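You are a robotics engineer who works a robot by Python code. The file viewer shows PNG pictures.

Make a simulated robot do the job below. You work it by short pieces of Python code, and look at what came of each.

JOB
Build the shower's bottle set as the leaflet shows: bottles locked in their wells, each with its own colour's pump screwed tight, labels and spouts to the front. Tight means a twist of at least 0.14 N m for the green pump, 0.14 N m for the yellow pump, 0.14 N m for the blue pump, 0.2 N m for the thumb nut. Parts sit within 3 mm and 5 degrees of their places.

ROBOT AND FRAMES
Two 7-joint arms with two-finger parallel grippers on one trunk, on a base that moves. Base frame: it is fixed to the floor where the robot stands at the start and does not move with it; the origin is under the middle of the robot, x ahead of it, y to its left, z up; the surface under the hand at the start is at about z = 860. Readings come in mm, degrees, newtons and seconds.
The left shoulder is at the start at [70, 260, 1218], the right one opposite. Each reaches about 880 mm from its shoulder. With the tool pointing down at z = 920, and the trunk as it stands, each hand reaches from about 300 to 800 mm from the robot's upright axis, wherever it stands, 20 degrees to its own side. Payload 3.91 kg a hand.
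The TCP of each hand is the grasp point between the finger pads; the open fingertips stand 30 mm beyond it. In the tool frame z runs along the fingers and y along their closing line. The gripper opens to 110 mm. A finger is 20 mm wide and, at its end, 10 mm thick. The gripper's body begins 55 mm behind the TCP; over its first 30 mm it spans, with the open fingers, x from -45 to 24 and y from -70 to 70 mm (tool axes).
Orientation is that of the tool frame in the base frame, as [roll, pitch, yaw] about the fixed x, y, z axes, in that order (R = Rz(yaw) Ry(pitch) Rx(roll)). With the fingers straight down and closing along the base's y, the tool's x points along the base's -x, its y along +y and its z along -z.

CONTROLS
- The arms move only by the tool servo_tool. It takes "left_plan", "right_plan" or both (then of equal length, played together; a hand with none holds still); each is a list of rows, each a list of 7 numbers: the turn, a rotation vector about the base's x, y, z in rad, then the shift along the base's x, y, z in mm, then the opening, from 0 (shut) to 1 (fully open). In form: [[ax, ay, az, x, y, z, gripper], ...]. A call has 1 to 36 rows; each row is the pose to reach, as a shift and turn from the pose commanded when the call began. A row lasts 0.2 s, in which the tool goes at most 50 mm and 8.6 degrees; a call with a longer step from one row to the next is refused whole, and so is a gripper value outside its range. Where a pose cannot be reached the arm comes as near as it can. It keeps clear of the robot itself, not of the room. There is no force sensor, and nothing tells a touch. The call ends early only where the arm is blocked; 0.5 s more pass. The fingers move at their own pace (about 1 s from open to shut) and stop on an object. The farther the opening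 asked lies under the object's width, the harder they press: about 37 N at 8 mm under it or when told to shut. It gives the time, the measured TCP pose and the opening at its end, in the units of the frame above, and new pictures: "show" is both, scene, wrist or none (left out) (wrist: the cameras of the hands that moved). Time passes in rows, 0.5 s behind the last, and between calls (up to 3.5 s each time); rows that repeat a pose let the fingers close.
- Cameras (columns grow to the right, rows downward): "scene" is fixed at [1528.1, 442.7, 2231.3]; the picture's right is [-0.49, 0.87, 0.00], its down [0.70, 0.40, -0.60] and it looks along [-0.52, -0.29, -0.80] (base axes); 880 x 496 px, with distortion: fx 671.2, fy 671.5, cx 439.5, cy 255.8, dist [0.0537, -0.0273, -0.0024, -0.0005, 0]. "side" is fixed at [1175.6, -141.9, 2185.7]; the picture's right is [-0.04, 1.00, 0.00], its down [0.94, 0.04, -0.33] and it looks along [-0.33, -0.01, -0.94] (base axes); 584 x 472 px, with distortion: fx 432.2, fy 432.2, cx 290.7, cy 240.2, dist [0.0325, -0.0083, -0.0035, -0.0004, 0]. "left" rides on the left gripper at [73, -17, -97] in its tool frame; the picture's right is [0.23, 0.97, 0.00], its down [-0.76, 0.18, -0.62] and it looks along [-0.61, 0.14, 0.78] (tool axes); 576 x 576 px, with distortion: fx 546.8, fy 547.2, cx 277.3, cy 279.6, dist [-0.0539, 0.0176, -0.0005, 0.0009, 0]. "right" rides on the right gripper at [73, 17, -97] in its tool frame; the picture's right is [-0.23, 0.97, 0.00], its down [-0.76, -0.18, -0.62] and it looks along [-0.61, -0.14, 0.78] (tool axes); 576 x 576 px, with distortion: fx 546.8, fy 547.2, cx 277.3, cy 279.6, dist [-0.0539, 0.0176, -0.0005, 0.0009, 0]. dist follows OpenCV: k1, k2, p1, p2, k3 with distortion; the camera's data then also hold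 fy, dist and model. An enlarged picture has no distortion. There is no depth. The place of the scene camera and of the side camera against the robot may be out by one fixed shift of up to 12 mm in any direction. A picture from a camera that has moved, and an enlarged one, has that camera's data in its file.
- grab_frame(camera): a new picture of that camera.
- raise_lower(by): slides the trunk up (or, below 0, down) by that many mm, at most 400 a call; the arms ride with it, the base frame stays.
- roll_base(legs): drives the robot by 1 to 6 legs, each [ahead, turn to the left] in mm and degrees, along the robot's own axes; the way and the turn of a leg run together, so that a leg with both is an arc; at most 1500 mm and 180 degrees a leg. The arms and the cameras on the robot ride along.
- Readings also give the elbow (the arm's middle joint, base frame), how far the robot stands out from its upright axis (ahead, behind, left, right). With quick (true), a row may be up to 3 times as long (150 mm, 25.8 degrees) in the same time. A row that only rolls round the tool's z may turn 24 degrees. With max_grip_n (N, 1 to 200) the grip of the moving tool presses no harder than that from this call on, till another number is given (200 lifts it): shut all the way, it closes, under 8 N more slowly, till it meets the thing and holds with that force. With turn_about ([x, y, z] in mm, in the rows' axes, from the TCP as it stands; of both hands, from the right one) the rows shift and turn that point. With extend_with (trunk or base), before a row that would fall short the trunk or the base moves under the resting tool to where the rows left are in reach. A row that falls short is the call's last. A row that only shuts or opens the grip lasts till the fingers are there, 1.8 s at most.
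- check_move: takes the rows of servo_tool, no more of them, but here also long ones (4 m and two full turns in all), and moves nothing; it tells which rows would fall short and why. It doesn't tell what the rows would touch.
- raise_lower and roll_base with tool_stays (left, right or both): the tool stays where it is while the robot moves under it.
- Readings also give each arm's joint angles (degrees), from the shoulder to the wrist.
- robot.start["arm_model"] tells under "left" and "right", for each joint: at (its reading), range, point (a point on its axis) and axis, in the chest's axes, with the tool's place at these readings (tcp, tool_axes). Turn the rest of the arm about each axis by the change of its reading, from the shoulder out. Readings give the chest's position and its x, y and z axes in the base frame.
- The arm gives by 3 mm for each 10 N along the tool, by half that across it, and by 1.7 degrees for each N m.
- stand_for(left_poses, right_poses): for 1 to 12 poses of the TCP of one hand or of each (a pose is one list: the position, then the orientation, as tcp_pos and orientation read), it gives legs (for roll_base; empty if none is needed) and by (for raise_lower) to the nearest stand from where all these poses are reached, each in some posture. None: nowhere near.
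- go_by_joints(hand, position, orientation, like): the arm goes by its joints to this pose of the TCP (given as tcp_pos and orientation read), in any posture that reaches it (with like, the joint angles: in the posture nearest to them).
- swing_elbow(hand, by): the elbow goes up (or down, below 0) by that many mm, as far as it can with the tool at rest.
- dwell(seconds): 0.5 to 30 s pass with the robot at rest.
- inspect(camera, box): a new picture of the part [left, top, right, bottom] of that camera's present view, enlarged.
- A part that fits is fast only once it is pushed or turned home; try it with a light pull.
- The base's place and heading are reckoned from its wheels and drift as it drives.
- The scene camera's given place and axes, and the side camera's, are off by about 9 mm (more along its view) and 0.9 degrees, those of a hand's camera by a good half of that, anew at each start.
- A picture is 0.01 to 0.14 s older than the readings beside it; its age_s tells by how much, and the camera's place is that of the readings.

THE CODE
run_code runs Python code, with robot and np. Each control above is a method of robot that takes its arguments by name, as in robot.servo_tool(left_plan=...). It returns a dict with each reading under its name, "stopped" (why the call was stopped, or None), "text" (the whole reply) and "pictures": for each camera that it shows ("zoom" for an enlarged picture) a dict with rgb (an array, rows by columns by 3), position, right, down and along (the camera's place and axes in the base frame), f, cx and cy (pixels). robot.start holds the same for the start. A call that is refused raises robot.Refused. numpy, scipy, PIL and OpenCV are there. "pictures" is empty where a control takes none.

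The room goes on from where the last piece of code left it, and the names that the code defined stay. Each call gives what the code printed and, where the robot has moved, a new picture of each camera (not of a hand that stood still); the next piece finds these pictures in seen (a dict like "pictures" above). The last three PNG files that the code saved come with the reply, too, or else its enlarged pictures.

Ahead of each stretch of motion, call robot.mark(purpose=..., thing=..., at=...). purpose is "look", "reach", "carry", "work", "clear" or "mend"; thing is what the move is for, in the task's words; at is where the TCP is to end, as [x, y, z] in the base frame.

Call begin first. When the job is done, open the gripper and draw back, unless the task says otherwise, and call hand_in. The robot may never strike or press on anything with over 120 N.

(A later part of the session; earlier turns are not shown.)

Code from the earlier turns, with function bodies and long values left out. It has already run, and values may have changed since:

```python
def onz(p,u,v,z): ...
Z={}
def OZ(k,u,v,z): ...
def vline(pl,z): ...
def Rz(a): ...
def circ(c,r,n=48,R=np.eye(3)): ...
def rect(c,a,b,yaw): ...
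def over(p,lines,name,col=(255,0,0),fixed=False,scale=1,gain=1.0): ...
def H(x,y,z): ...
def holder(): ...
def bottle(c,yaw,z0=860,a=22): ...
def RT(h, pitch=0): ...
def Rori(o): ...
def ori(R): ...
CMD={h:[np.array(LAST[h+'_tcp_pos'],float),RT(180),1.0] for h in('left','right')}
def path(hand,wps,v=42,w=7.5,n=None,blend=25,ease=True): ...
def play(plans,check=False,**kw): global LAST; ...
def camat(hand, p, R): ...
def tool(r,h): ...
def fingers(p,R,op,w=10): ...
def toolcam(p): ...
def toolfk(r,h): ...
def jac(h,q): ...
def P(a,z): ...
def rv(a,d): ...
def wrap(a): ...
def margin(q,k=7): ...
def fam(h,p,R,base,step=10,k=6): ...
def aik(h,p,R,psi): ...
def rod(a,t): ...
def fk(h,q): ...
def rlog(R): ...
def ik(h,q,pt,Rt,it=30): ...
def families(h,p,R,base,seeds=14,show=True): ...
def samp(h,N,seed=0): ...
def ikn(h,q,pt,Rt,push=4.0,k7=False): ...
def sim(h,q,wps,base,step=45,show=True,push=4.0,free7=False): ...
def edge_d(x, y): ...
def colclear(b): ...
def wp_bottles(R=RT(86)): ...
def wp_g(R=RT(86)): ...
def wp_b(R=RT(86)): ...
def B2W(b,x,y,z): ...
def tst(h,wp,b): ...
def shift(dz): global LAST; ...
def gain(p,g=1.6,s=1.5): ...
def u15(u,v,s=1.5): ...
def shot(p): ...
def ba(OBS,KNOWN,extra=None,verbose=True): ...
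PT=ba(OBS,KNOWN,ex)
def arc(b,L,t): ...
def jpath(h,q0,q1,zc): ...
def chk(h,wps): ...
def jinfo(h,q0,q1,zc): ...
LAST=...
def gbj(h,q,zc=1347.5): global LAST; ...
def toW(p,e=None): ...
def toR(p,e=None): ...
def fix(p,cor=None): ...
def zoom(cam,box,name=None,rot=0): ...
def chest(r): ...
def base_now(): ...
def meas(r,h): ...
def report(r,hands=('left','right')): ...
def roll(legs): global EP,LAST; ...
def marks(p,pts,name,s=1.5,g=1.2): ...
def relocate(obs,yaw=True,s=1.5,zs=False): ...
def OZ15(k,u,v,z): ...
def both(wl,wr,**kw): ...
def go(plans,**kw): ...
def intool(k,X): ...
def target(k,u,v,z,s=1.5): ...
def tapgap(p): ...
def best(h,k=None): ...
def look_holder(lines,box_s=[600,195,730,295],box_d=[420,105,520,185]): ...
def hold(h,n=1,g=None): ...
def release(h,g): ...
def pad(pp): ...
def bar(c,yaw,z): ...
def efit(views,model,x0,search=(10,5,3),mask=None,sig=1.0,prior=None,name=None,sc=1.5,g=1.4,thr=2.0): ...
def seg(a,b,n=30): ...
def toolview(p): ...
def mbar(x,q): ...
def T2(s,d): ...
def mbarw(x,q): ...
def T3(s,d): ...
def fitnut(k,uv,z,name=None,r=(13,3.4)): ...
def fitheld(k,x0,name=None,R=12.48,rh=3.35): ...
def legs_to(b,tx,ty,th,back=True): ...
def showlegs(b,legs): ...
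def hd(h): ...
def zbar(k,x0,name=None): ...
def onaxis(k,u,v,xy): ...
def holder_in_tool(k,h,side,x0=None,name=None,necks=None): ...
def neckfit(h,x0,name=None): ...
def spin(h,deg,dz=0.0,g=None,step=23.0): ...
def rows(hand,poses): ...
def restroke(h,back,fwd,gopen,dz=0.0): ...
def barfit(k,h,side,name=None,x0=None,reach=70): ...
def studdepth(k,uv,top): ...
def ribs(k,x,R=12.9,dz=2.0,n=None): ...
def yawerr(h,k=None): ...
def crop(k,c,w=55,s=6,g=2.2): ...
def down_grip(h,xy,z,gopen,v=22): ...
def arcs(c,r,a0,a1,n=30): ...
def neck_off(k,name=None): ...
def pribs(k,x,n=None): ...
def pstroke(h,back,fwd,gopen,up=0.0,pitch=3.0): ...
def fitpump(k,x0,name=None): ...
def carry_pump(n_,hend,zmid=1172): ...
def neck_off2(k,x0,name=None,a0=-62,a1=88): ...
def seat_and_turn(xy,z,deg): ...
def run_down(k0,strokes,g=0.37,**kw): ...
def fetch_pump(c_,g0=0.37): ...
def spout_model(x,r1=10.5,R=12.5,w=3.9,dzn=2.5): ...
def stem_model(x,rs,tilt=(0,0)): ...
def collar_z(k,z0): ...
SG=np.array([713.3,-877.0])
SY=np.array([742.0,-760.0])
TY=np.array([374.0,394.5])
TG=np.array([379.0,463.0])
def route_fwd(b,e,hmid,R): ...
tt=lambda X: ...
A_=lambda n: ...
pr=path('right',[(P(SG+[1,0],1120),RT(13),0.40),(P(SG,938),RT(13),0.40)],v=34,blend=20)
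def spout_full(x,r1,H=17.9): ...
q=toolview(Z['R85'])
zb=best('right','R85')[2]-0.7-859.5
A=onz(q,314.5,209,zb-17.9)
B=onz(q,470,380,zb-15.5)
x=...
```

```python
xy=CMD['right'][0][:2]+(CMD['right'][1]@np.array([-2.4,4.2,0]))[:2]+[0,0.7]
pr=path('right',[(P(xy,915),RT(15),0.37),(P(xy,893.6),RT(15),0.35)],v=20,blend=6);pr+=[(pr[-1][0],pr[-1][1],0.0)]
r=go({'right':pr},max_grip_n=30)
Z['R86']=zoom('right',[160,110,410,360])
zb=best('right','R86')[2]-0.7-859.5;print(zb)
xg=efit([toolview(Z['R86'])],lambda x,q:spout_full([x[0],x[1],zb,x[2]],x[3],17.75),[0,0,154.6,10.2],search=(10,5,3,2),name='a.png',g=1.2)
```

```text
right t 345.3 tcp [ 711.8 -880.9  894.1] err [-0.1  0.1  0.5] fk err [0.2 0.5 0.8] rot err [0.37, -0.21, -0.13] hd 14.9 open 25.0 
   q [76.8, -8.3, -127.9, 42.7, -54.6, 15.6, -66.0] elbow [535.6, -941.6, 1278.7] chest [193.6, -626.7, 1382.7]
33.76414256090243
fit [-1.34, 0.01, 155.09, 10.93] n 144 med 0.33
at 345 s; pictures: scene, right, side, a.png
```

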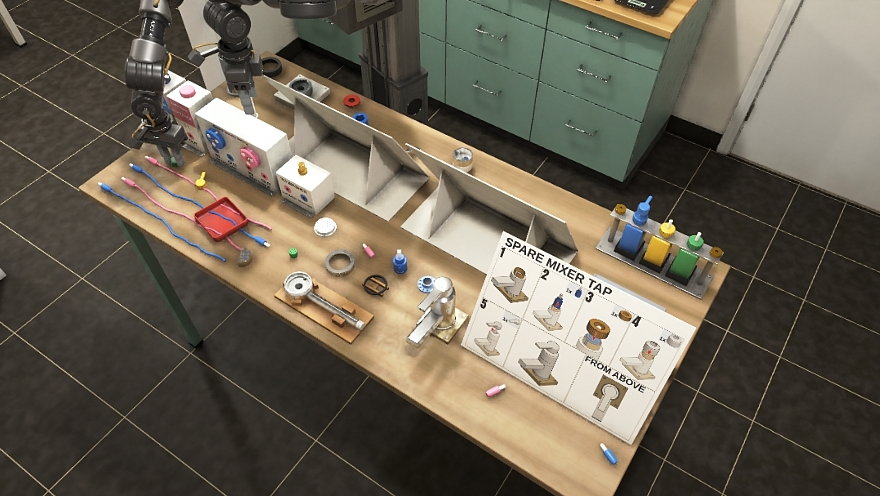

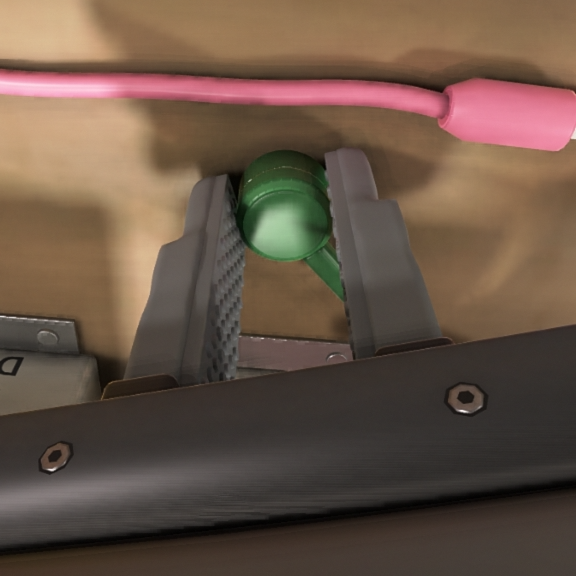

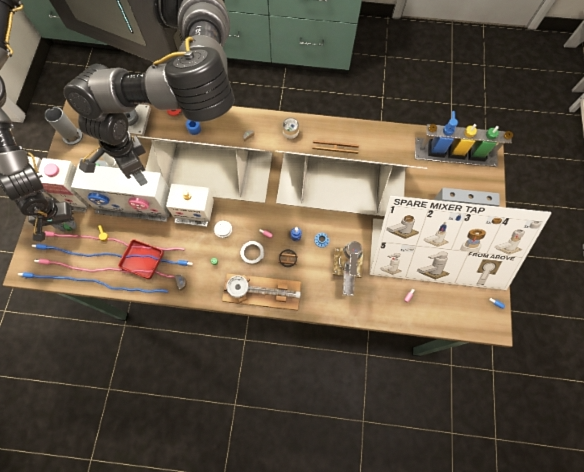

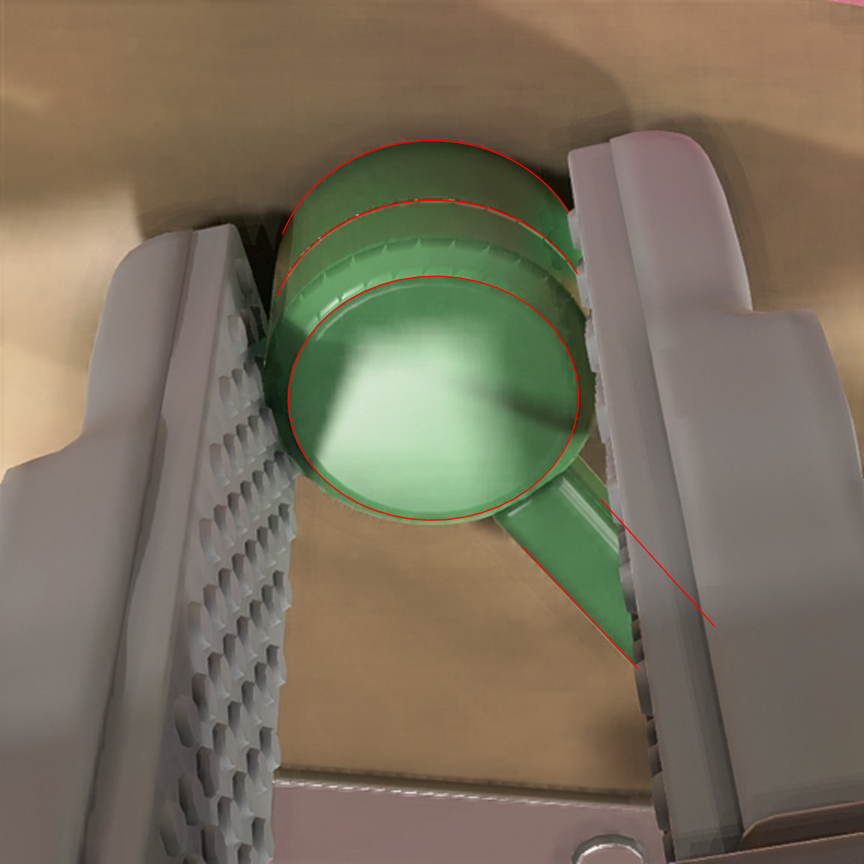

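```python
b=base_now();s=CMD['right'][0][:2].copy();pw=B2W(b,485,-235,1190)
pr=path('right',[(P(s+[2,0],1085),RT(13),0),(P(s*0.4+pw[:2]*0.6,1165),RT(-25),0),(pw,RT(-62),0)],v=36,w=7.8,blend=20)
wl=[(P((725,-670),1165),RT(-12),0.42),(P(SY+[1,-1],1100),RT(8),0.40),(P(SY+[0,-1],941),RT(8),0.40)]
pl=path('left',wl,v=30,w=6.5,blend=20)
pl=hold('left',3)+pl
pp=pad({'left':pl,'right':pr})
for a,c in zip(pp['left'],pp['right']): print(np.round(a[0]),round(np.degrees(np.arctan2(a[1][1,0],a[1][0,0]))),np.round(c[0]),round(np.degrees(np.arctan2(c[1][1,0],c[1][0,0]))),round(np.linalg.norm((a[0]-c[0])[:2])))
sim('left',np.array(LAST['left_joint angles']),[(p[0],p[1]) for p in pl[4::4]+pl[-1:]]+[(P(SY,896),RT(8))],b)
sim('right',np.array(LAST['right_joint angles']),[(p[0],p[1]) for p in pr[4::4]+pr[-1:]],b);
```

```text
[ 671. -559. 1211.] -57 [ 712. -881.  905.] 15 325
[ 671. -559. 1211.] -57 [ 712. -881.  937.] 15 325
[ 671. -559. 1211.] -57 [ 713. -881.  972.] 14 325
[ 674. -564. 1209.] -54 [ 713. -881. 1006.] 14 320
[ 681. -578. 1203.] -49 [ 713. -881. 1041.] 13 304
[ 688. -594. 1196.] -42 [ 713. -882. 1075.] 13 289
[ 696. -610. 1190.] -36 [ 699. -892. 1097.] 8 282
[ 703. -625. 1183.] -30 [ 679. -906. 1112.] 0 282
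[ 711. -641. 1177.] -24 [ 658. -921. 1128.] -8 285
[ 719. -657. 1170.] -17 [ 638. -936. 1144.] -15 290
[ 725. -674. 1161.] -11 [ 618. -950. 1159.] -23 296
[ 730. -697. 1146.] -6 [ 602. -962. 1168.] -30 295
[ 735. -720. 1129.] -1 [ 588. -972. 1173.] -38 292
[ 739. -743. 1113.] 4 [ 575. -982. 1179.] -45 290
[ 743. -759. 1092.] 8 [ 561. -992. 1184.] -53 296
[ 743. -761. 1064.] 8 [  549. -1001.  1188.] -59 309
[ 743. -761. 1035.] 8 [  544. -1005.  1190.] -62 314
[ 742. -761. 1006.] 8 [  544. -1005.  1190.] -62 314
[ 742. -761.  977.] 8 [  544. -1005.  1190.] -62 314
[ 742. -761.  951.] 8 [  544. -1005.  1190.] -62 314
[ 742. -761.  941.] 8 [  544. -1005.  1190.] -62 314
[ 680.6 -578.2 1202.7] -49 q [ 120.   30. -117.  121.  -67.   17.  -29.] elbow [ 681. -350. 1544.] err 0.1 margin 17
[ 711.  -641.  1176.9] -24 q [ 116.   20. -120.  107.  -64.   18.   -7.] elbow [ 689. -417. 1529.] err 0.1 margin 18
[ 734.9 -720.  1129.3] -1 q [ 108.    8. -121.   88.  -62.   19.   10.] elbow [ 689. -501. 1485.] err 0.0 margin 21
[ 742.6 -761.  1035.1] 8 q [  96.    0. -124.   72.  -59.   15.   14.] elbow [ 683. -554. 1406.] err 0.0 margin 23
[ 742. -761.  941.] 8 q [  85.   -3. -126.   61.  -56.   12.    9.] elbow [ 671. -569. 1329.] err 0.1 margin 20
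[ 742. -761.  941.] 8 q [  84.   -2. -125.   61.  -56.   11.    8.] elbow [ 672. -568. 1328.] err 0.1 margin 20
[ 742. -760.  896.] 8 q [  78.   -5. -126.   52.  -55.   11.    3.] elbow [ 658. -577. 1288.] err 0.1 margin 16
[ 713.4 -880.9 1041. ] 13 q [  93.   -1. -118.   64.  -66.   15.  -57.] elbow [ 513. -982. 1391.] err 0.1 margin 15
[ 658.4 -921.1 1128.2] -8 q [ 104.   11. -114.   87.  -69.   15.  -28.] elbow [  473. -1055.  1464.] err 0.1 margin 15
[ 588.4 -972.1 1173.5] -38 q [ 113.   24. -116.  106.  -68.   16.    6.] elbow [  412. -1117.  1511.] err 0.1 margin 15
[  544.  -1004.8  1190. ] -62 q [ 119.   31. -120.  115.  -67.   16.   31.] elbow [  367. -1147.  1533.] err 0.1 margin 16
[  544.  -1004.8  1190. ] -62 q [ 120.   31. -121.  115.  -66.   17.   31.] elbow [  367. -1146.  1536.] err 0.1 margin 18
at 345 s; pictures: none, as the robot has not moved
```

```python
robot.mark(purpose='reach',thing='yellow spout',at=[742,-761,897])
r=go(pp)
Z['L87']=zoom('left',[160,60,410,310],'a.png')
Z['S87']=zoom('scene',[130,90,290,220],'b.png')
```

```text
left t 350.0 tcp [ 742.5 -759.9  939.8] err [ 0.5  1.1 -1.2] fk err [1.3 1.6 0.1] rot err [-0.09, -0.11, -0.03] hd 8.0 open 43.9 
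   q [83.8, -1.7, -123.1, 60.8, -57.8, 9.5, 6.8] elbow [686.3, -561.4, 1322.2] chest [193.6, -627.2, 1381.6]
right t 350.0 tcp [  545.4 -1004.8  1190.1] err [ 1.4 -0.   0.1] fk err [0.4 0.2 0.8] rot err [-0.26, -0.14, 0.27] hd -61.7 open 25.0 
   q [116.0, 32.2, -114.6, 114.4, -72.0, 15.5, 30.1] elbow [404.5, -1168.8, 1515.2] chest [193.6, -627.2, 1381.6]
at 350 s; pictures: scene, right, left, side, a.png, b.png
```

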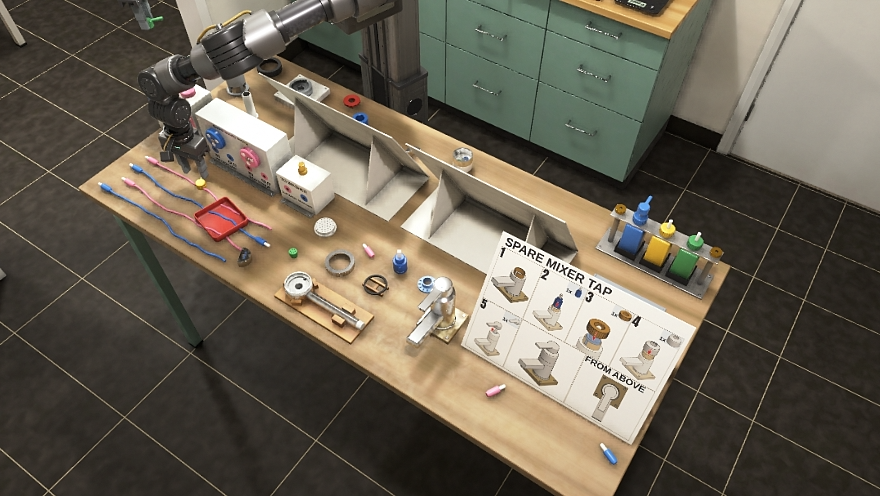

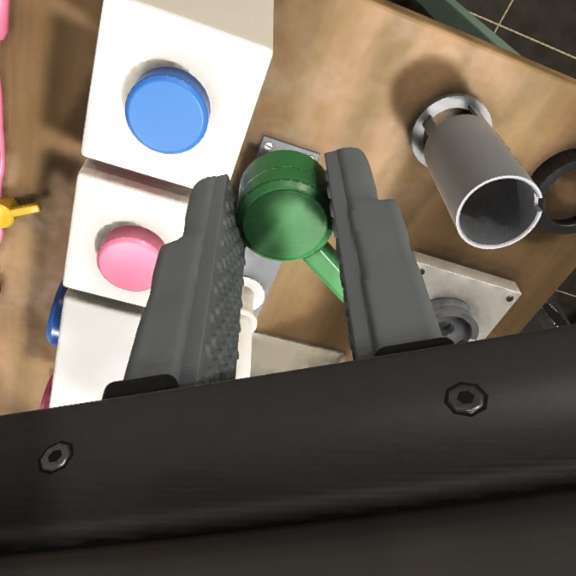

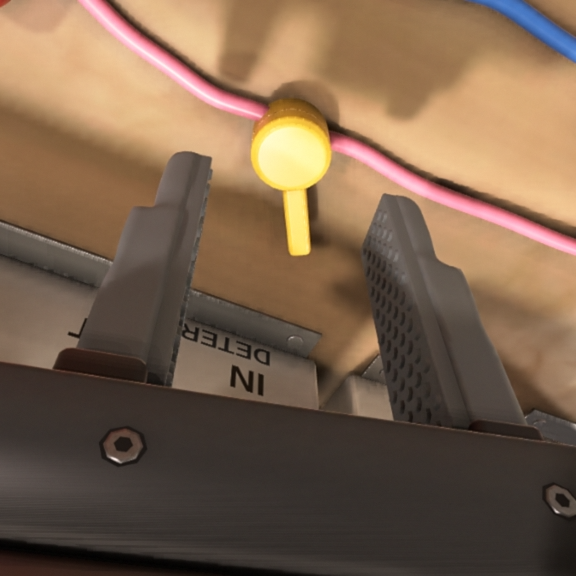

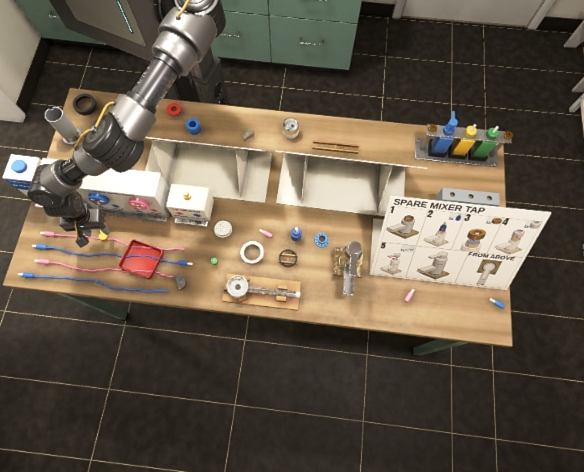

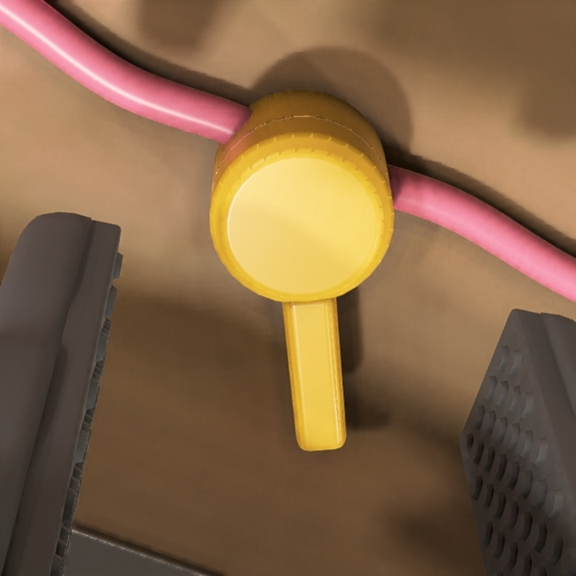

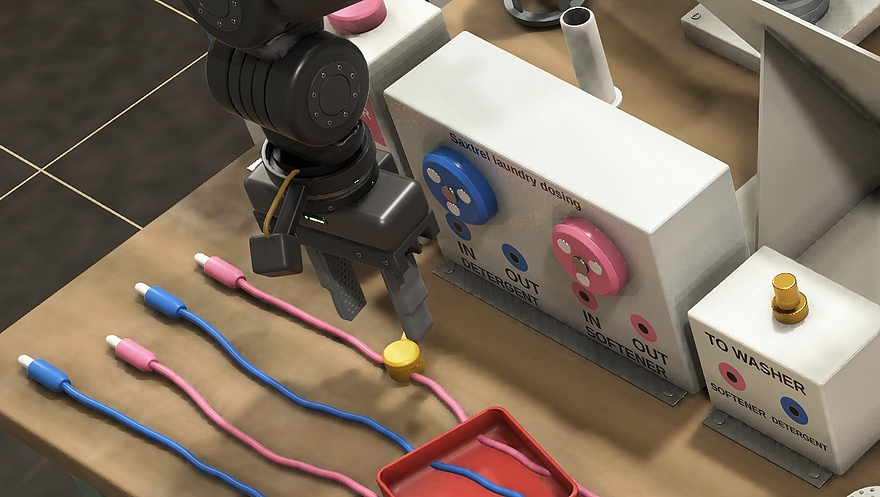

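```python
q=toolview(Z['L87']);zb=best('left','L87')[2]-1.4-859.5;print(zb)
A=onz(q,302,227,zb-17.75);B=onz(q,321,445,zb-15.5);print(A,B,np.degrees(np.arctan2(*(B-A)[1::-1])))
def spout_full(x,r1,H=17.75,a0=-55,a1=72):
    c=np.array(x[:3]);d=np.array([np.cos(np.radians(x[3])),np.sin(np.radians(x[3])),0]);n=np.array([-d[1],d[0],0]);t=np.linspace(17,34,16)[:,None];top=c-[0,0,H]
    return [arcs(c,12.93,a0,a1,40),arcs(c-[0,0,10.0],12.93,a0,a1,30),circ(top,r1,48),top+[0,0,2.8]+t*d+3.89*n,top+[0,0,2.8]+t*d-3.89*n]
x=efit([q],lambda x,q:spout_full([x[0],x[1],zb,x[2]],x[3],a0=-60,a1=55),[A[0],A[1],162,10.4],search=(5,3,2),name='a.png',g=1.0)
x2=efit([q],lambda x,q:spout_full(x,10.25,a0=-60,a1=55),[x[0],x[1],zb,x[2]],search=(4,3,2))
print('hose dia',np.linalg.norm(onz(q,455,180,zb-3)-onz(q,440,222,zb-3)))
```

```text
79.83415646385401
[-1.   1.  62.1] [-37.9  13.2  64.3] 161.57612900387593
fit [-1.2, 0.86, 161.09, 10.25] n 148 med 0.43
fit [-1.24, 0.87, 79.93, 161.09] n 148 med 0.42
hose dia 6.885379568835088
at 350 s; pictures: a.png
```

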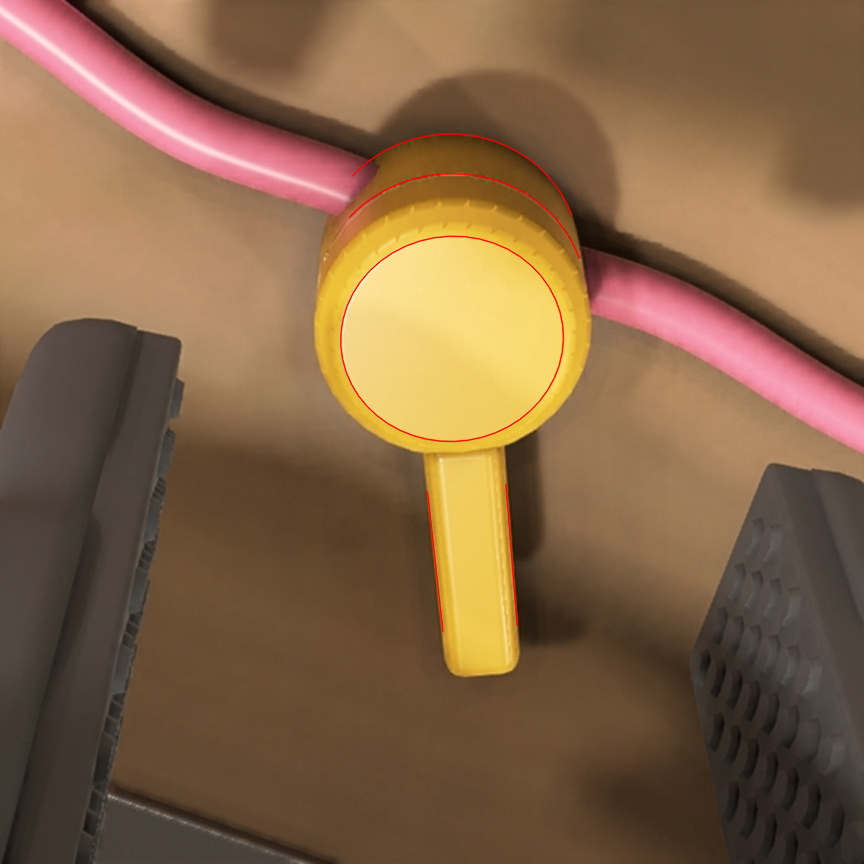

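```python
xy=CMD['left'][0][:2]+(CMD['left'][1]@np.array([-1.2,0.9,0]))[:2]+[0.2,0.4]
pl=path('left',[(P(xy,918),RT(9),0.37),(P(xy,897.6),RT(9),0.35)],v=20,blend=6);pl+=[(pl[-1][0],pl[-1][1],0.0)]
r=go({'left':pl},max_grip_n=32)
Z['L88']=zoom('left',[160,110,410,360])
zb=best('left','L88')[2]-1.4-859.5;print(zb)
xyw=efit([toolview(Z['L88'])],lambda x,q:spout_full([x[0],x[1],zb,x[2]],x[3],a0=-60,a1=50),[0,0,162,10.3],search=(10,5,3,2),name='a.png',g=1.1)
```

```text
left t 352.0 tcp [ 743.7 -760.8  898.9] err [2.6 0.9 1.3] fk err [2.2 1.3 0.7] rot err [0.02, -0.1, -0.03] hd 9.0 open 25.1 
   q [78.5, -4.3, -125.3, 52.5, -55.2, 10.2, 4.2] elbow [672.2, -575.3, 1291.2] chest [193.8, -626.8, 1381.6]
37.53638249547714
fit [-0.56, -0.16, 161.86, 10.84] n 151 med 0.42
at 352 s; pictures: scene, left, side, a.png
```

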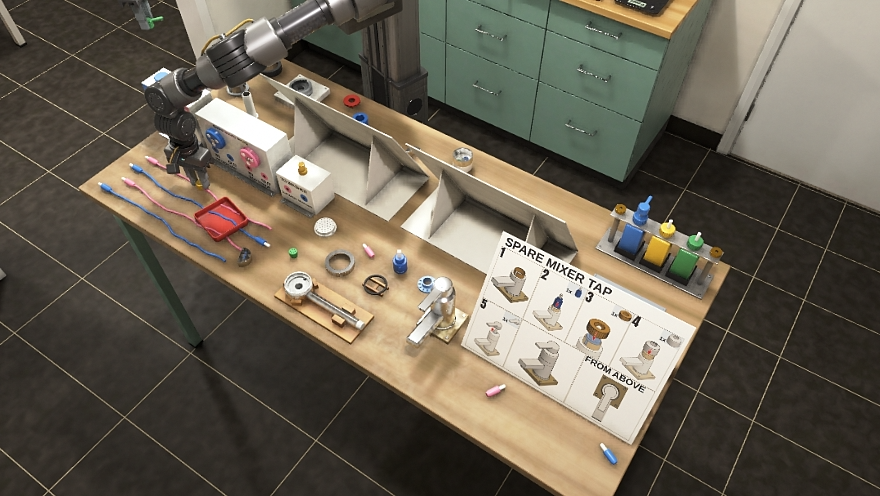

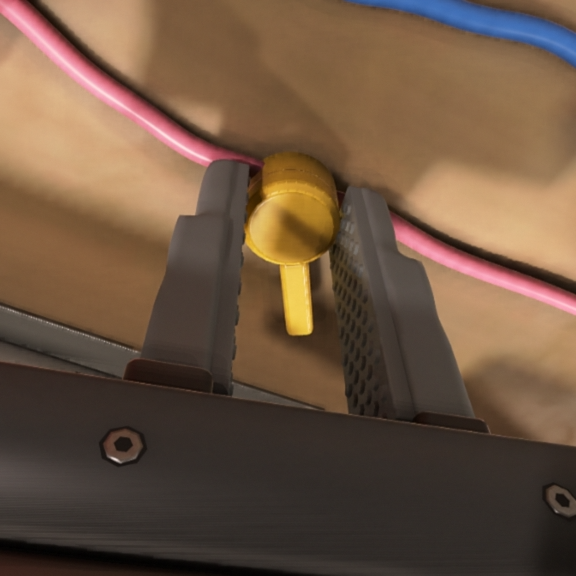

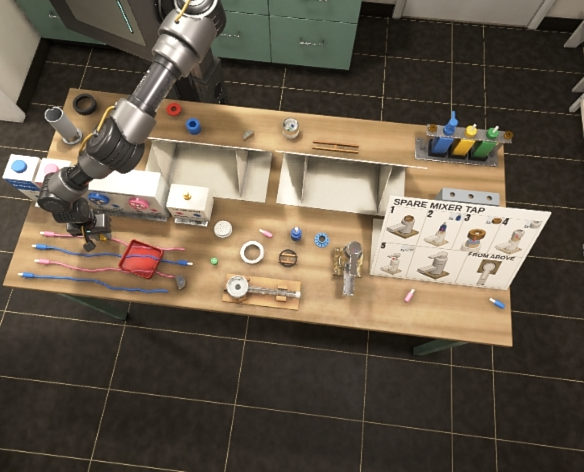

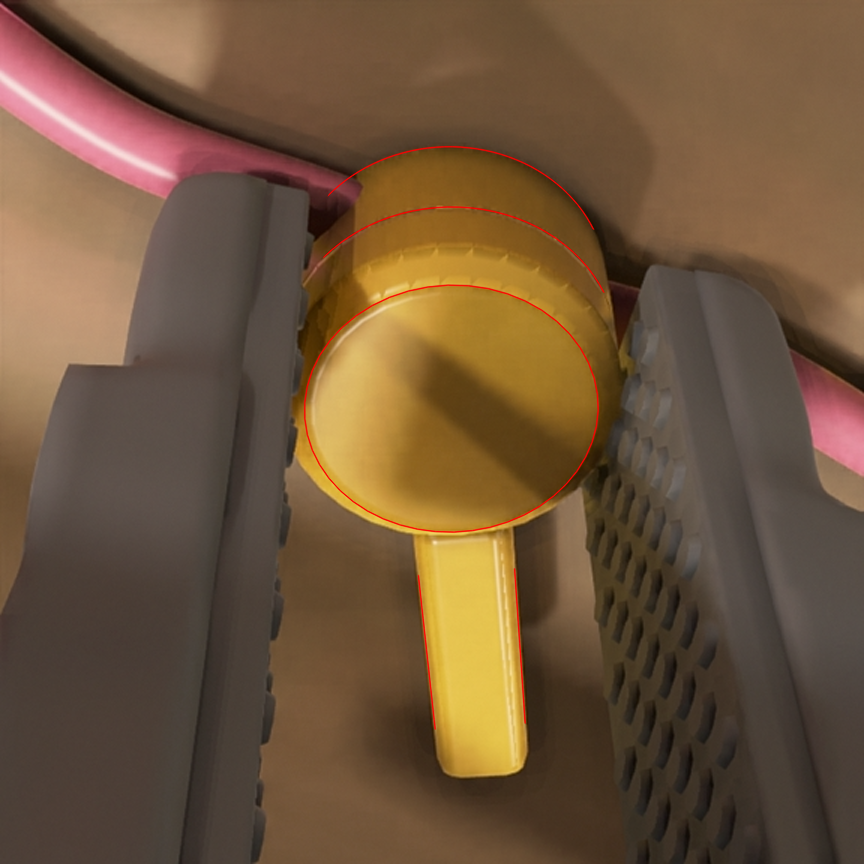

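```python
wy2=[(P(TY,1190),RT(-22)),(P(TY,1095),RT(-22)),(P(TY,1040),RT(-22))]
wg2=[(P(TG+[60,-120],1180),RT(-29)),(P(TG,1095),RT(-29)),(P(TG,1040),RT(-29))]
for b_ in[(30,55,48,1381),(45,50,48,1381),(45,35,50,1381),(60,45,50,1381),(60,60,48,1381),(45,70,46,1381)]:
    print(b_,round(colclear(b_)),tst('left',wy2,b_),tst('right',wg2,b_))
b=base_now();e=(58,55,49)
l0=[-160,0];b1=arc(b,*l0);legs=[l0]+route_fwd(b1,e,90,220);print(legs);showlegs(b,legs)
```

```text
(30, 55, 48, 1381) 171 12 13
(45, 50, 48, 1381) 155 14 12
(45, 35, 50, 1381) 151 13 12
(60, 45, 50, 1381) 137 14 12
(60, 60, 48, 1381) 141 15 12
(45, 70, 46, 1381) 160 15 12
[[-160, 0], [0, 115.0], [447.7, 0], [170.4, -44.4]]
[-160, 0] [43, 69, 94, 120, 145, 171, 196]
[0, 115.0] [196, 228, 189, 150, 115, 88, 49]
[447.7, 0] [49, 59, 69, 78, 88, 98, 107]
[170.4, -44.4] [107, 136, 141, 144, 145, 144, 141]
[57.5 55.  49. ]
at 352 s; pictures: none, as the robot has not moved
```

```python
s=CMD['left'][0][:2].copy();pwl=B2W(b,468,-5,1192);pwr=B2W(b,478,-290,1190)
hl=b[2]-22.2-49;hr=b[2]-29.1-49+12
pl=path('left',[(P(s+[1,0],1075),RT(6),0),(P(s*0.55+pwl[:2]*0.45,1160),RT((6+hl)/2),0),(pwl,RT(hl),0)],v=34,w=7.8,blend=20)
pr=path('right',[(pwr,RT(hr),0)],n=12)
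pp=pad({'left':pl,'right':pr})
for a,c in zip(pp['left'],pp['right']): print(np.round(a[0]),round(np.degrees(np.arctan2(a[1][1,0],a[1][0,0]))),np.round(c[0]),round(np.linalg.norm((a[0]-c[0])[:2])),end=' | ')
robot.mark(purpose='carry',thing='yellow spout and green spout',at=[374,394,1046])
r=go(pp)
Z['S89']=zoom('scene',[130,90,290,220],'b.png')
Z['L89']=zoom('left',[160,110,410,360])
xyw2=efit([toolview(Z['L89'])],lambda x,q:spout_full([x[0],x[1],37.5,x[2]],x[3],a0=-60,a1=50),[-0.5,0,162,10.8],search=(5,3,2),name='a.png',g=1.1)
```

```text
[ 741. -762.  909.] 9 [  543. -1006.  1190.] 315 | [ 741. -762.  939.] 8 [  541. -1011.  1190.] 320 | [ 742. -762.  972.] 8 [  538. -1015.  1190.] 325 | [ 742. -762. 1004.] 7 [  536. -1020.  1190.] 330 | [ 742. -762. 1037.] 7 [  533. -1024.  1190.] 336 | [ 741. -762. 1068.] 6 [  531. -1029.  1190.] 340 | [ 735. -763. 1086.] 0 [  528. -1034.  1190.] 340 | [ 726. -765. 1099.] -8 [  526. -1038.  1190.] 339 | [ 717. -766. 1112.] -15 [  523. -1043.  1190.] 338 | [ 708. -768. 1125.] -23 [  521. -1048.  1190.] 337 | [ 699. -769. 1138.] -31 [  518. -1052.  1190.] 335 | [ 690. -771. 1151.] -38 [  517. -1053.  1190.] 331 | [ 680. -773. 1161.] -46 [  517. -1053.  1190.] 325 | [ 669. -775. 1166.] -53 [  517. -1053.  1190.] 318 | [ 659. -776. 1171.] -61 [  517. -1053.  1190.] 311 | [ 648. -778. 1176.] -68 [  517. -1053.  1190.] 304 | [ 637. -780. 1181.] -76 [  517. -1053.  1190.] 298 | [ 626. -782. 1186.] -83 [  517. -1053.  1190.] 292 | [ 617. -784. 1190.] -90 [  517. -1053.  1190.] 287 | [ 613. -785. 1192.] -93 [  517. -1053.  1190.] 285 | left t 356.4 tcp [ 614.2 -783.1 1192.1] err [1.2 1.7 0.1] fk err [ 0.8  0.6 -0.6] rot err [-0.2, -0.09, 0.24] hd -92.5 open 25.1 
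   q [119.0, -2.6, -115.6, 100.2, -58.4, 23.8, -58.2] elbow [649.8, -559.7, 1554.5] chest [193.7, -627.9, 1379.5]
right t 356.4 tcp [  518.5 -1053.8  1190.2] err [ 1.  -0.4  0.2] fk err [ 0.7 -0.6 -0.4] rot err [0.1, 0.0, 0.04] hd -87.6 open 25.0 
   q [119.8, 39.2, -120.4, 115.9, -70.5, 15.9, 49.4] elbow [361.1, -1195.7, 1520.6] chest [193.7, -627.9, 1379.5]
fit [-0.6, -0.14, 161.93, 10.85] n 150 med 0.22
at 356 s; pictures: scene, right, left, side, b.png, a.png
```

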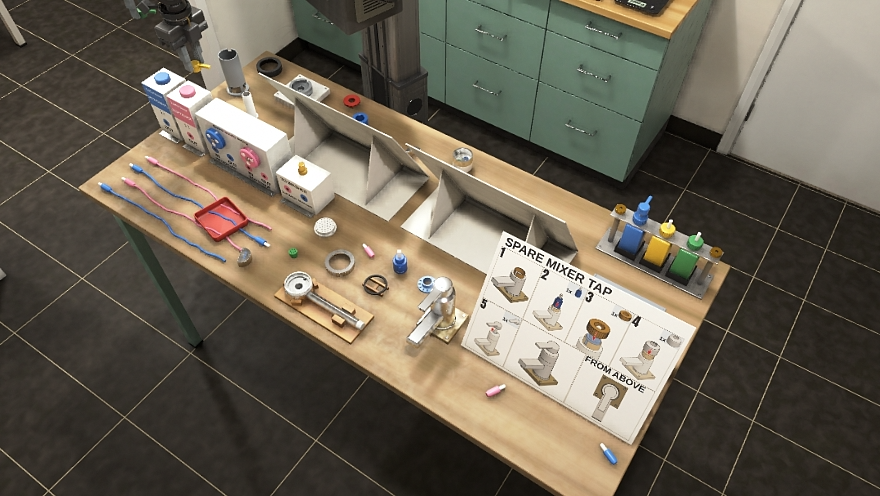

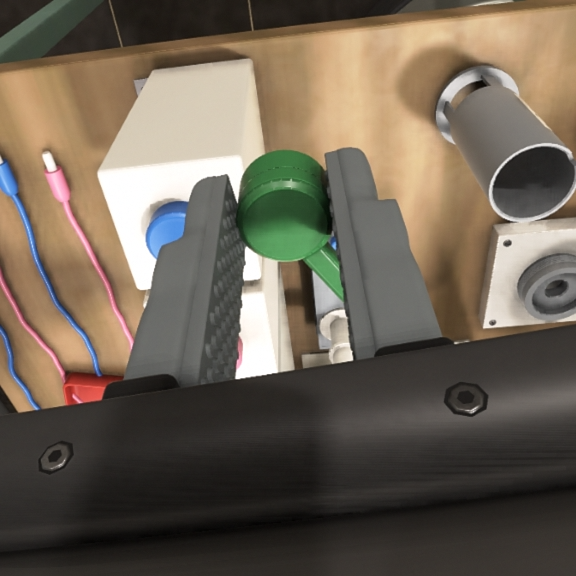

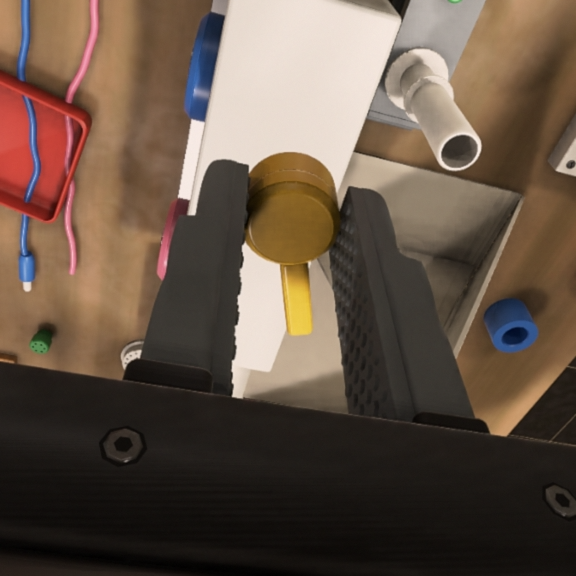

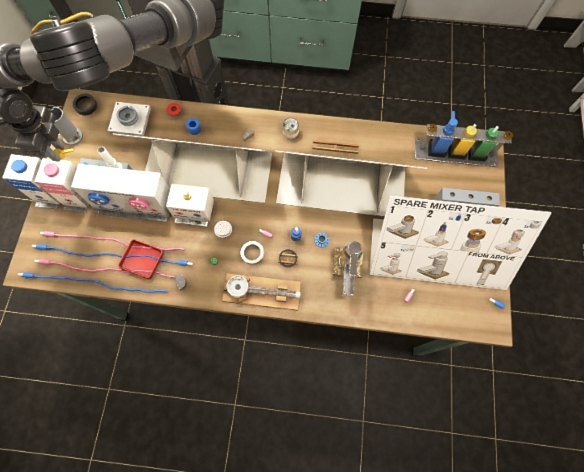

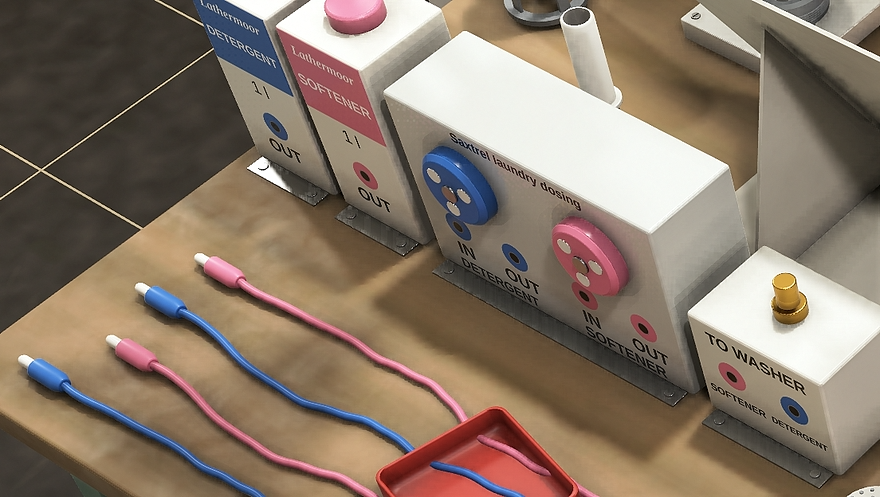

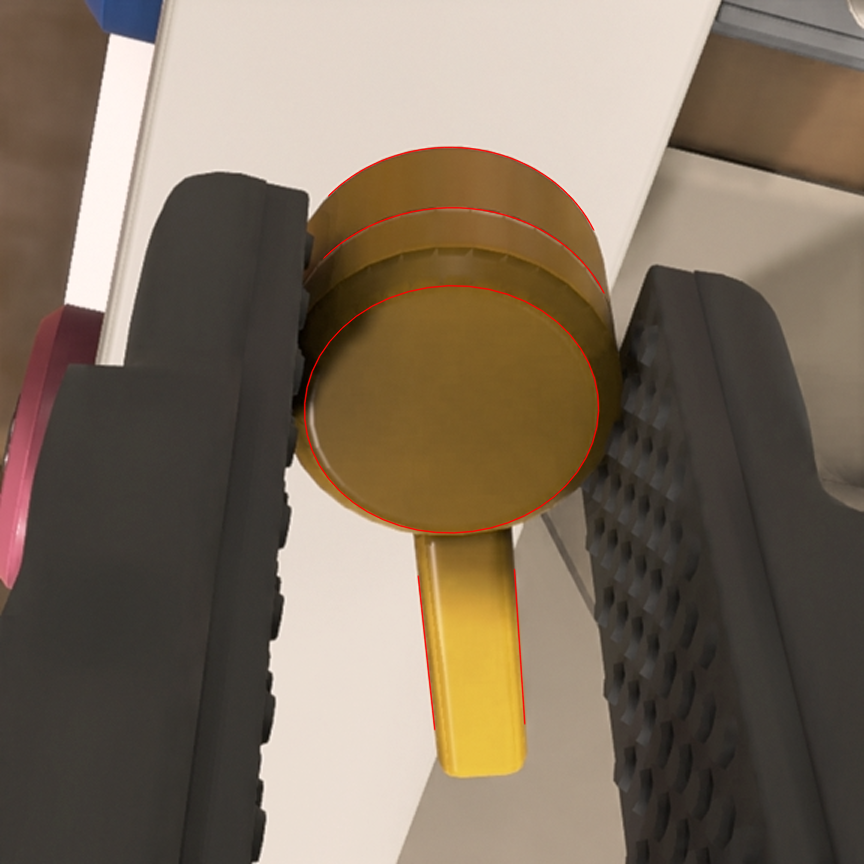

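```python
b=base_now();l0=[-190,0];b1=arc(b,*l0);legs=[l0]+route_fwd(b1,(55,55,49),90,220);print(legs);showlegs(b,legs)
r=roll(legs)
Z['R90']=zoom('right',[0,0,576,576]);Z['L90']=zoom('left',[0,0,576,576])
LM={k:np.array(PT[k],float) for k in['scrFL','scrFR','scrNL','st1','st2','st3']}
LM['nutR']=np.array([367.9,276.1,989.7]);LM['nutL']=np.array([384.7,512.1,989.7]);LM['stY']=np.array([375.9,394,1022.7]);LM['stG']=np.array([380.3,462.3,1022.7])
marks(Z['R90'],LM,'a.png');marks(Z['L90'],LM,'b.png')
```

```text
[[-190, 0], [0, 111.8], [449.1, 0], [158.3, -41.2]]
[-190, 0] [43, 74, 104, 134, 164, 194, 225]
[0, 111.8] [225, 258, 220, 182, 147, 119, 89]
[449.1, 0] [89, 95, 100, 106, 111, 117, 123]
[158.3, -41.2] [123, 141, 145, 147, 148, 147, 144]
[54.9 55.1 49. ]
left t 367.4 tcp [ 360.3  429.6 1191.3] err [ 0.8  1.7 -0.7] fk err [-0.5  1.5 -0.4] rot err [-0.06, -0.41, -0.29] hd -22.0 open 25.1 
   q [118.9, -2.5, -115.6, 100.2, -58.4, 23.7, -58.6] elbow [125.4, 504.4, 1550.3] chest [41.5, 51.0, 1380.4]
right t 367.4 tcp [ 584.8  250.9 1189.6] err [ 2.1  0.7 -0.4] fk err [ 0.7 -0.  -0.1] rot err [0.03, 0.1, 0.01] hd -16.6 open 25.0 
   q [119.7, 39.2, -120.3, 115.9, -70.7, 15.9, 49.4] elbow [628.8, 27.9, 1519.4] chest [41.5, 51.0, 1380.4]
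base [  52.6   75.    49.5 1380.4] [42.1, 52.0, 51.7]
scrFL 198 431; scrFR 554 286; scrNL 251 492; st1 363 29; st3 68 189; nutR 587 468; nutL 204 598; stY 380 585; stG 269 622; 
scrNL 233 39; nutL 180 22; stY 538 13; stG 315 35;
at 367 s; pictures: scene, right, left, side, a.png, b.png
```

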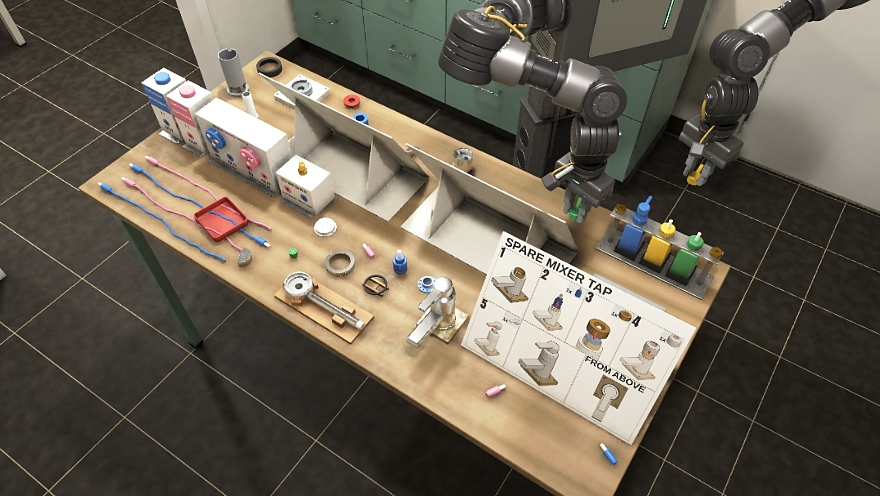

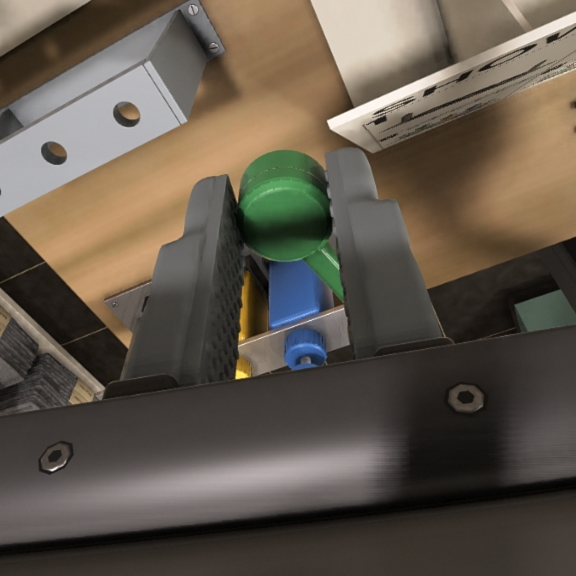

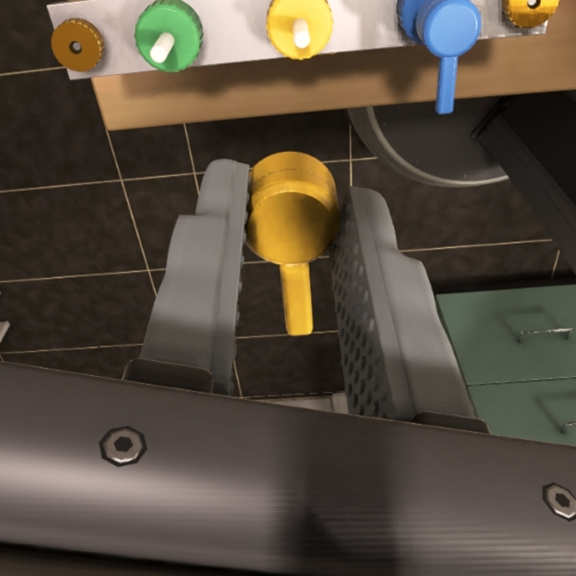

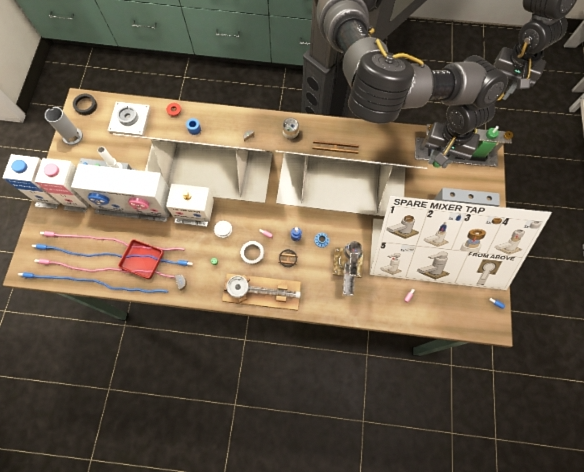

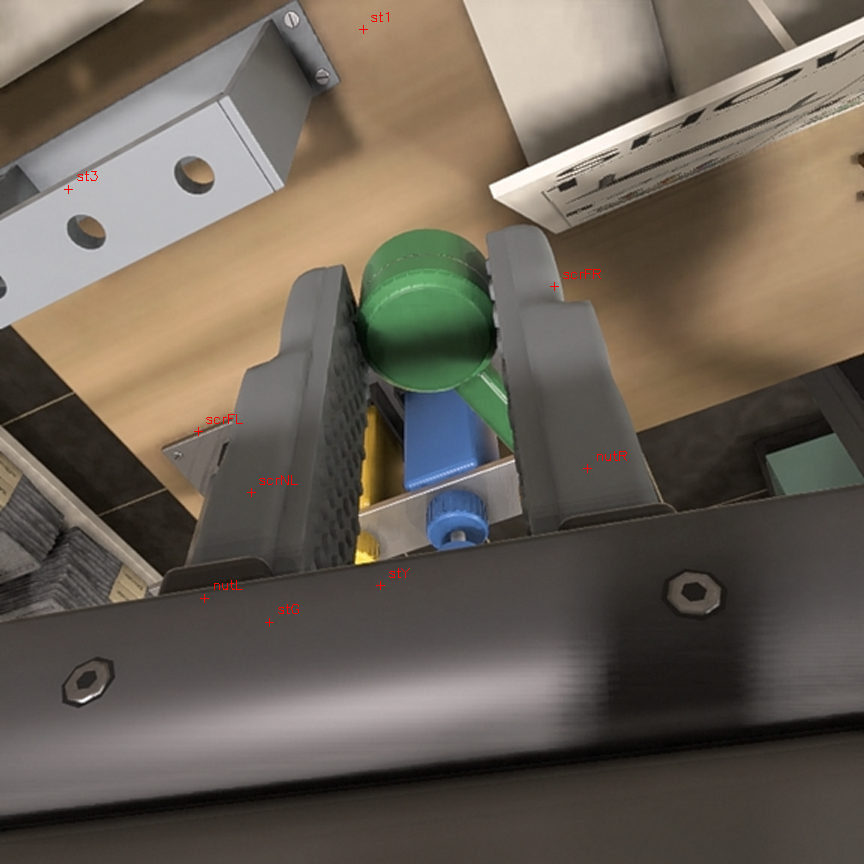

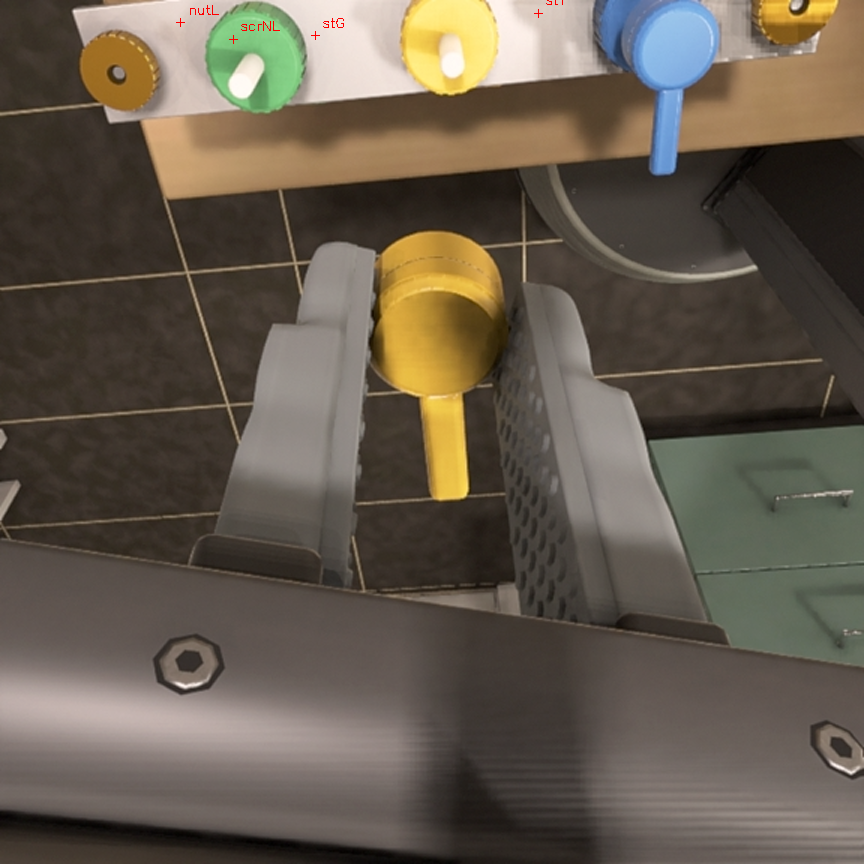

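```python
relocate([('L90',118,73,LM['nutL']),('L90',239.5,87,LM['stG']),('L90',452,66,LM['stY']),('L90',799,3,LM['nutR']),('R90',322,77,LM['st1']),('R90',292,19,LM['st2']),('R90',178,455,LM['scrFL']),('R90',194,174,np.array([596.3,322.5,983.2])),('R90',86,232,np.array([600.5,377.4,983.2]))])
for h,k in(('left','L90'),('right','R90')): CMD[h][0]=best(h,k);print(h,CMD[h][0],hd(h),yawerr(h,k))
print(np.array(base_now()))
A=OZ15('L90',670,45,1029.7);B=OZ15('L90',663,172,1027.3);print('blue nozzle',A,B,np.degrees(np.arctan2(*(B-A)[1::-1])))
A=OZ15('L90',118,73,989.7);B=OZ15('L90',799,3,989.7);print('bar normal',A,B,np.degrees(np.arctan2(*(A-B)[1::-1]))+90)
print('stY',OZ15('L90',452,66,1022.7),'stG',OZ15('L90',239.5,87,1022.7))
```

```text
drift step [5.68, -23.2, -0.72] total yaw -2.84 res [1.  0.5 1.2 1.2 0.6 1.5 1.3 1.  0.5]
left [ 369.5  402.6 1191.6] -22.456082829979056 [-0.29, -0.27, -0.15]
right [ 592.   220.9 1189.3] -17.356082829979034 [0.01, 0.0, -0.01]
[  58.2   51.8   48.7 1380.4]
blue nozzle [ 371.6  328.8 1029.7] [ 331.   329.5 1027.3] 179.07032508728915
bar normal [383.7 512.3 989.7] [366.7 276.2 989.7] 175.87305909844713
stY [ 374.8  394.6 1022.7] stG [ 379.9  462.5 1022.7]
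at 367 s; pictures: none, as the robot has not moved
```

```python
Z['L91']=zoom('left',[385,0,515,130])
def nozzle_w(x,z0=1029.7,r1=10.9):
    top=np.array([x[0],x[1],z0]);d=np.array([np.cos(np.radians(x[2])),np.sin(np.radians(x[2])),0]);n=np.array([-d[1],d[0],0]);t=np.linspace(17,36,20)[:,None]
    return [circ(top,r1,48),top-[0,0,x[3]]+t*d+x[4]*n,top-[0,0,x[3]]+t*d-x[4]*n]
x=efit([Z['L91']],lambda x,q:nozzle_w([x[0],x[1],x[2],3.5,x[3]]),[371.6,327.5,177,3.9],search=(10,5,3,2),name='a.png',g=1.0)
```

```text
fit [370.66, 326.75, 175.84, 4.37] n 86 med 0.28
at 367 s; pictures: a.png
```

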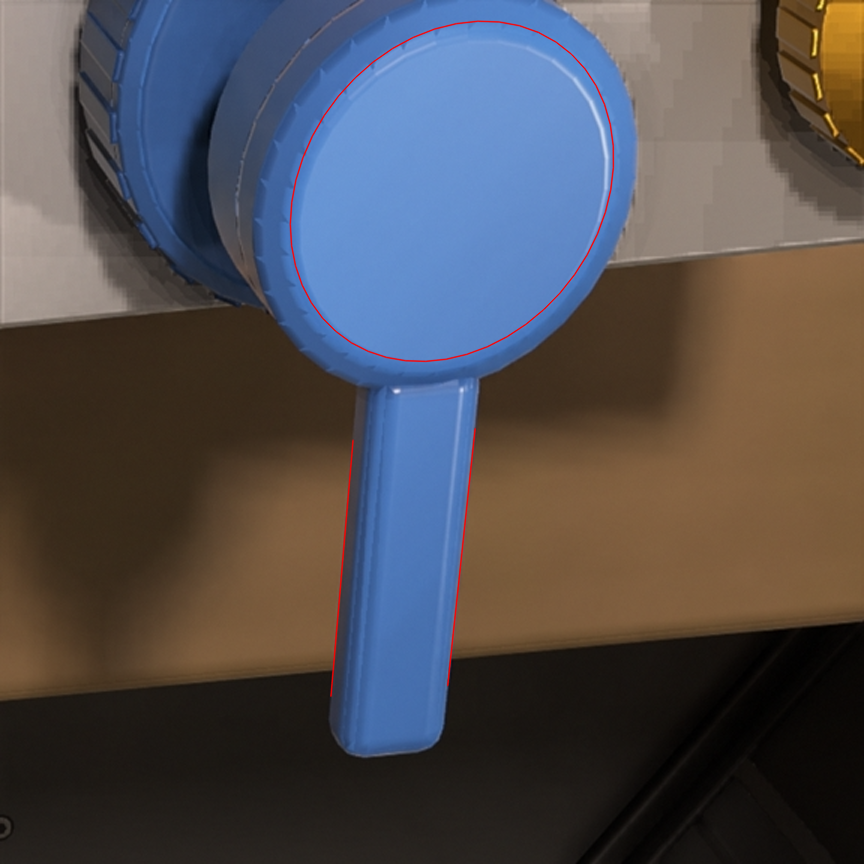

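```python
hy=175.9+161.9-360
xy=np.array([374.8,394.6])-(RT(hy)@np.array([-0.6,-0.14,0]))[:2]
robot.mark(purpose='carry',thing='yellow spout',at=[375,394,1050])
r=go({'left':path('left',[(P(xy,1135),RT(hy),0),(P(xy,1096),RT(hy),0)],v=28,blend=12)})
Z['L92']=zoom('left',[210,40,370,200])
Z['S92']=zoom('scene',[630,175,710,245],'b.png')
zt=best('left','L92')[2]-1.4-996.6;q=toolview(Z['L92']);print(zt)
x=efit([q],lambda x,q:stem_model([x[0],x[1],zt],3.72,x[2:4]),[-0.6,0,0,0],search=(14,8,4,2),name='a.png',g=0.9)
```

```text
left t 368.7 tcp [ 374.5  393.5 1094.6] err [-0.8 -0.7 -1.4] fk err [ 0.3 -1.4 -1. ] rot err [-0.15, -0.37, -0.54] hd -22.7 open 25.1 
   q [107.9, -6.2, -120.6, 97.1, -55.5, 13.6, -58.7] elbow [155.9, 507.3, 1479.4] chest [41.3, 50.2, 1380.1]
97.0391468044869
fit [0.33, -0.47, 0.01, 0.33] n 93 med 0.92
at 369 s; pictures: scene, left, side, b.png, a.png
```

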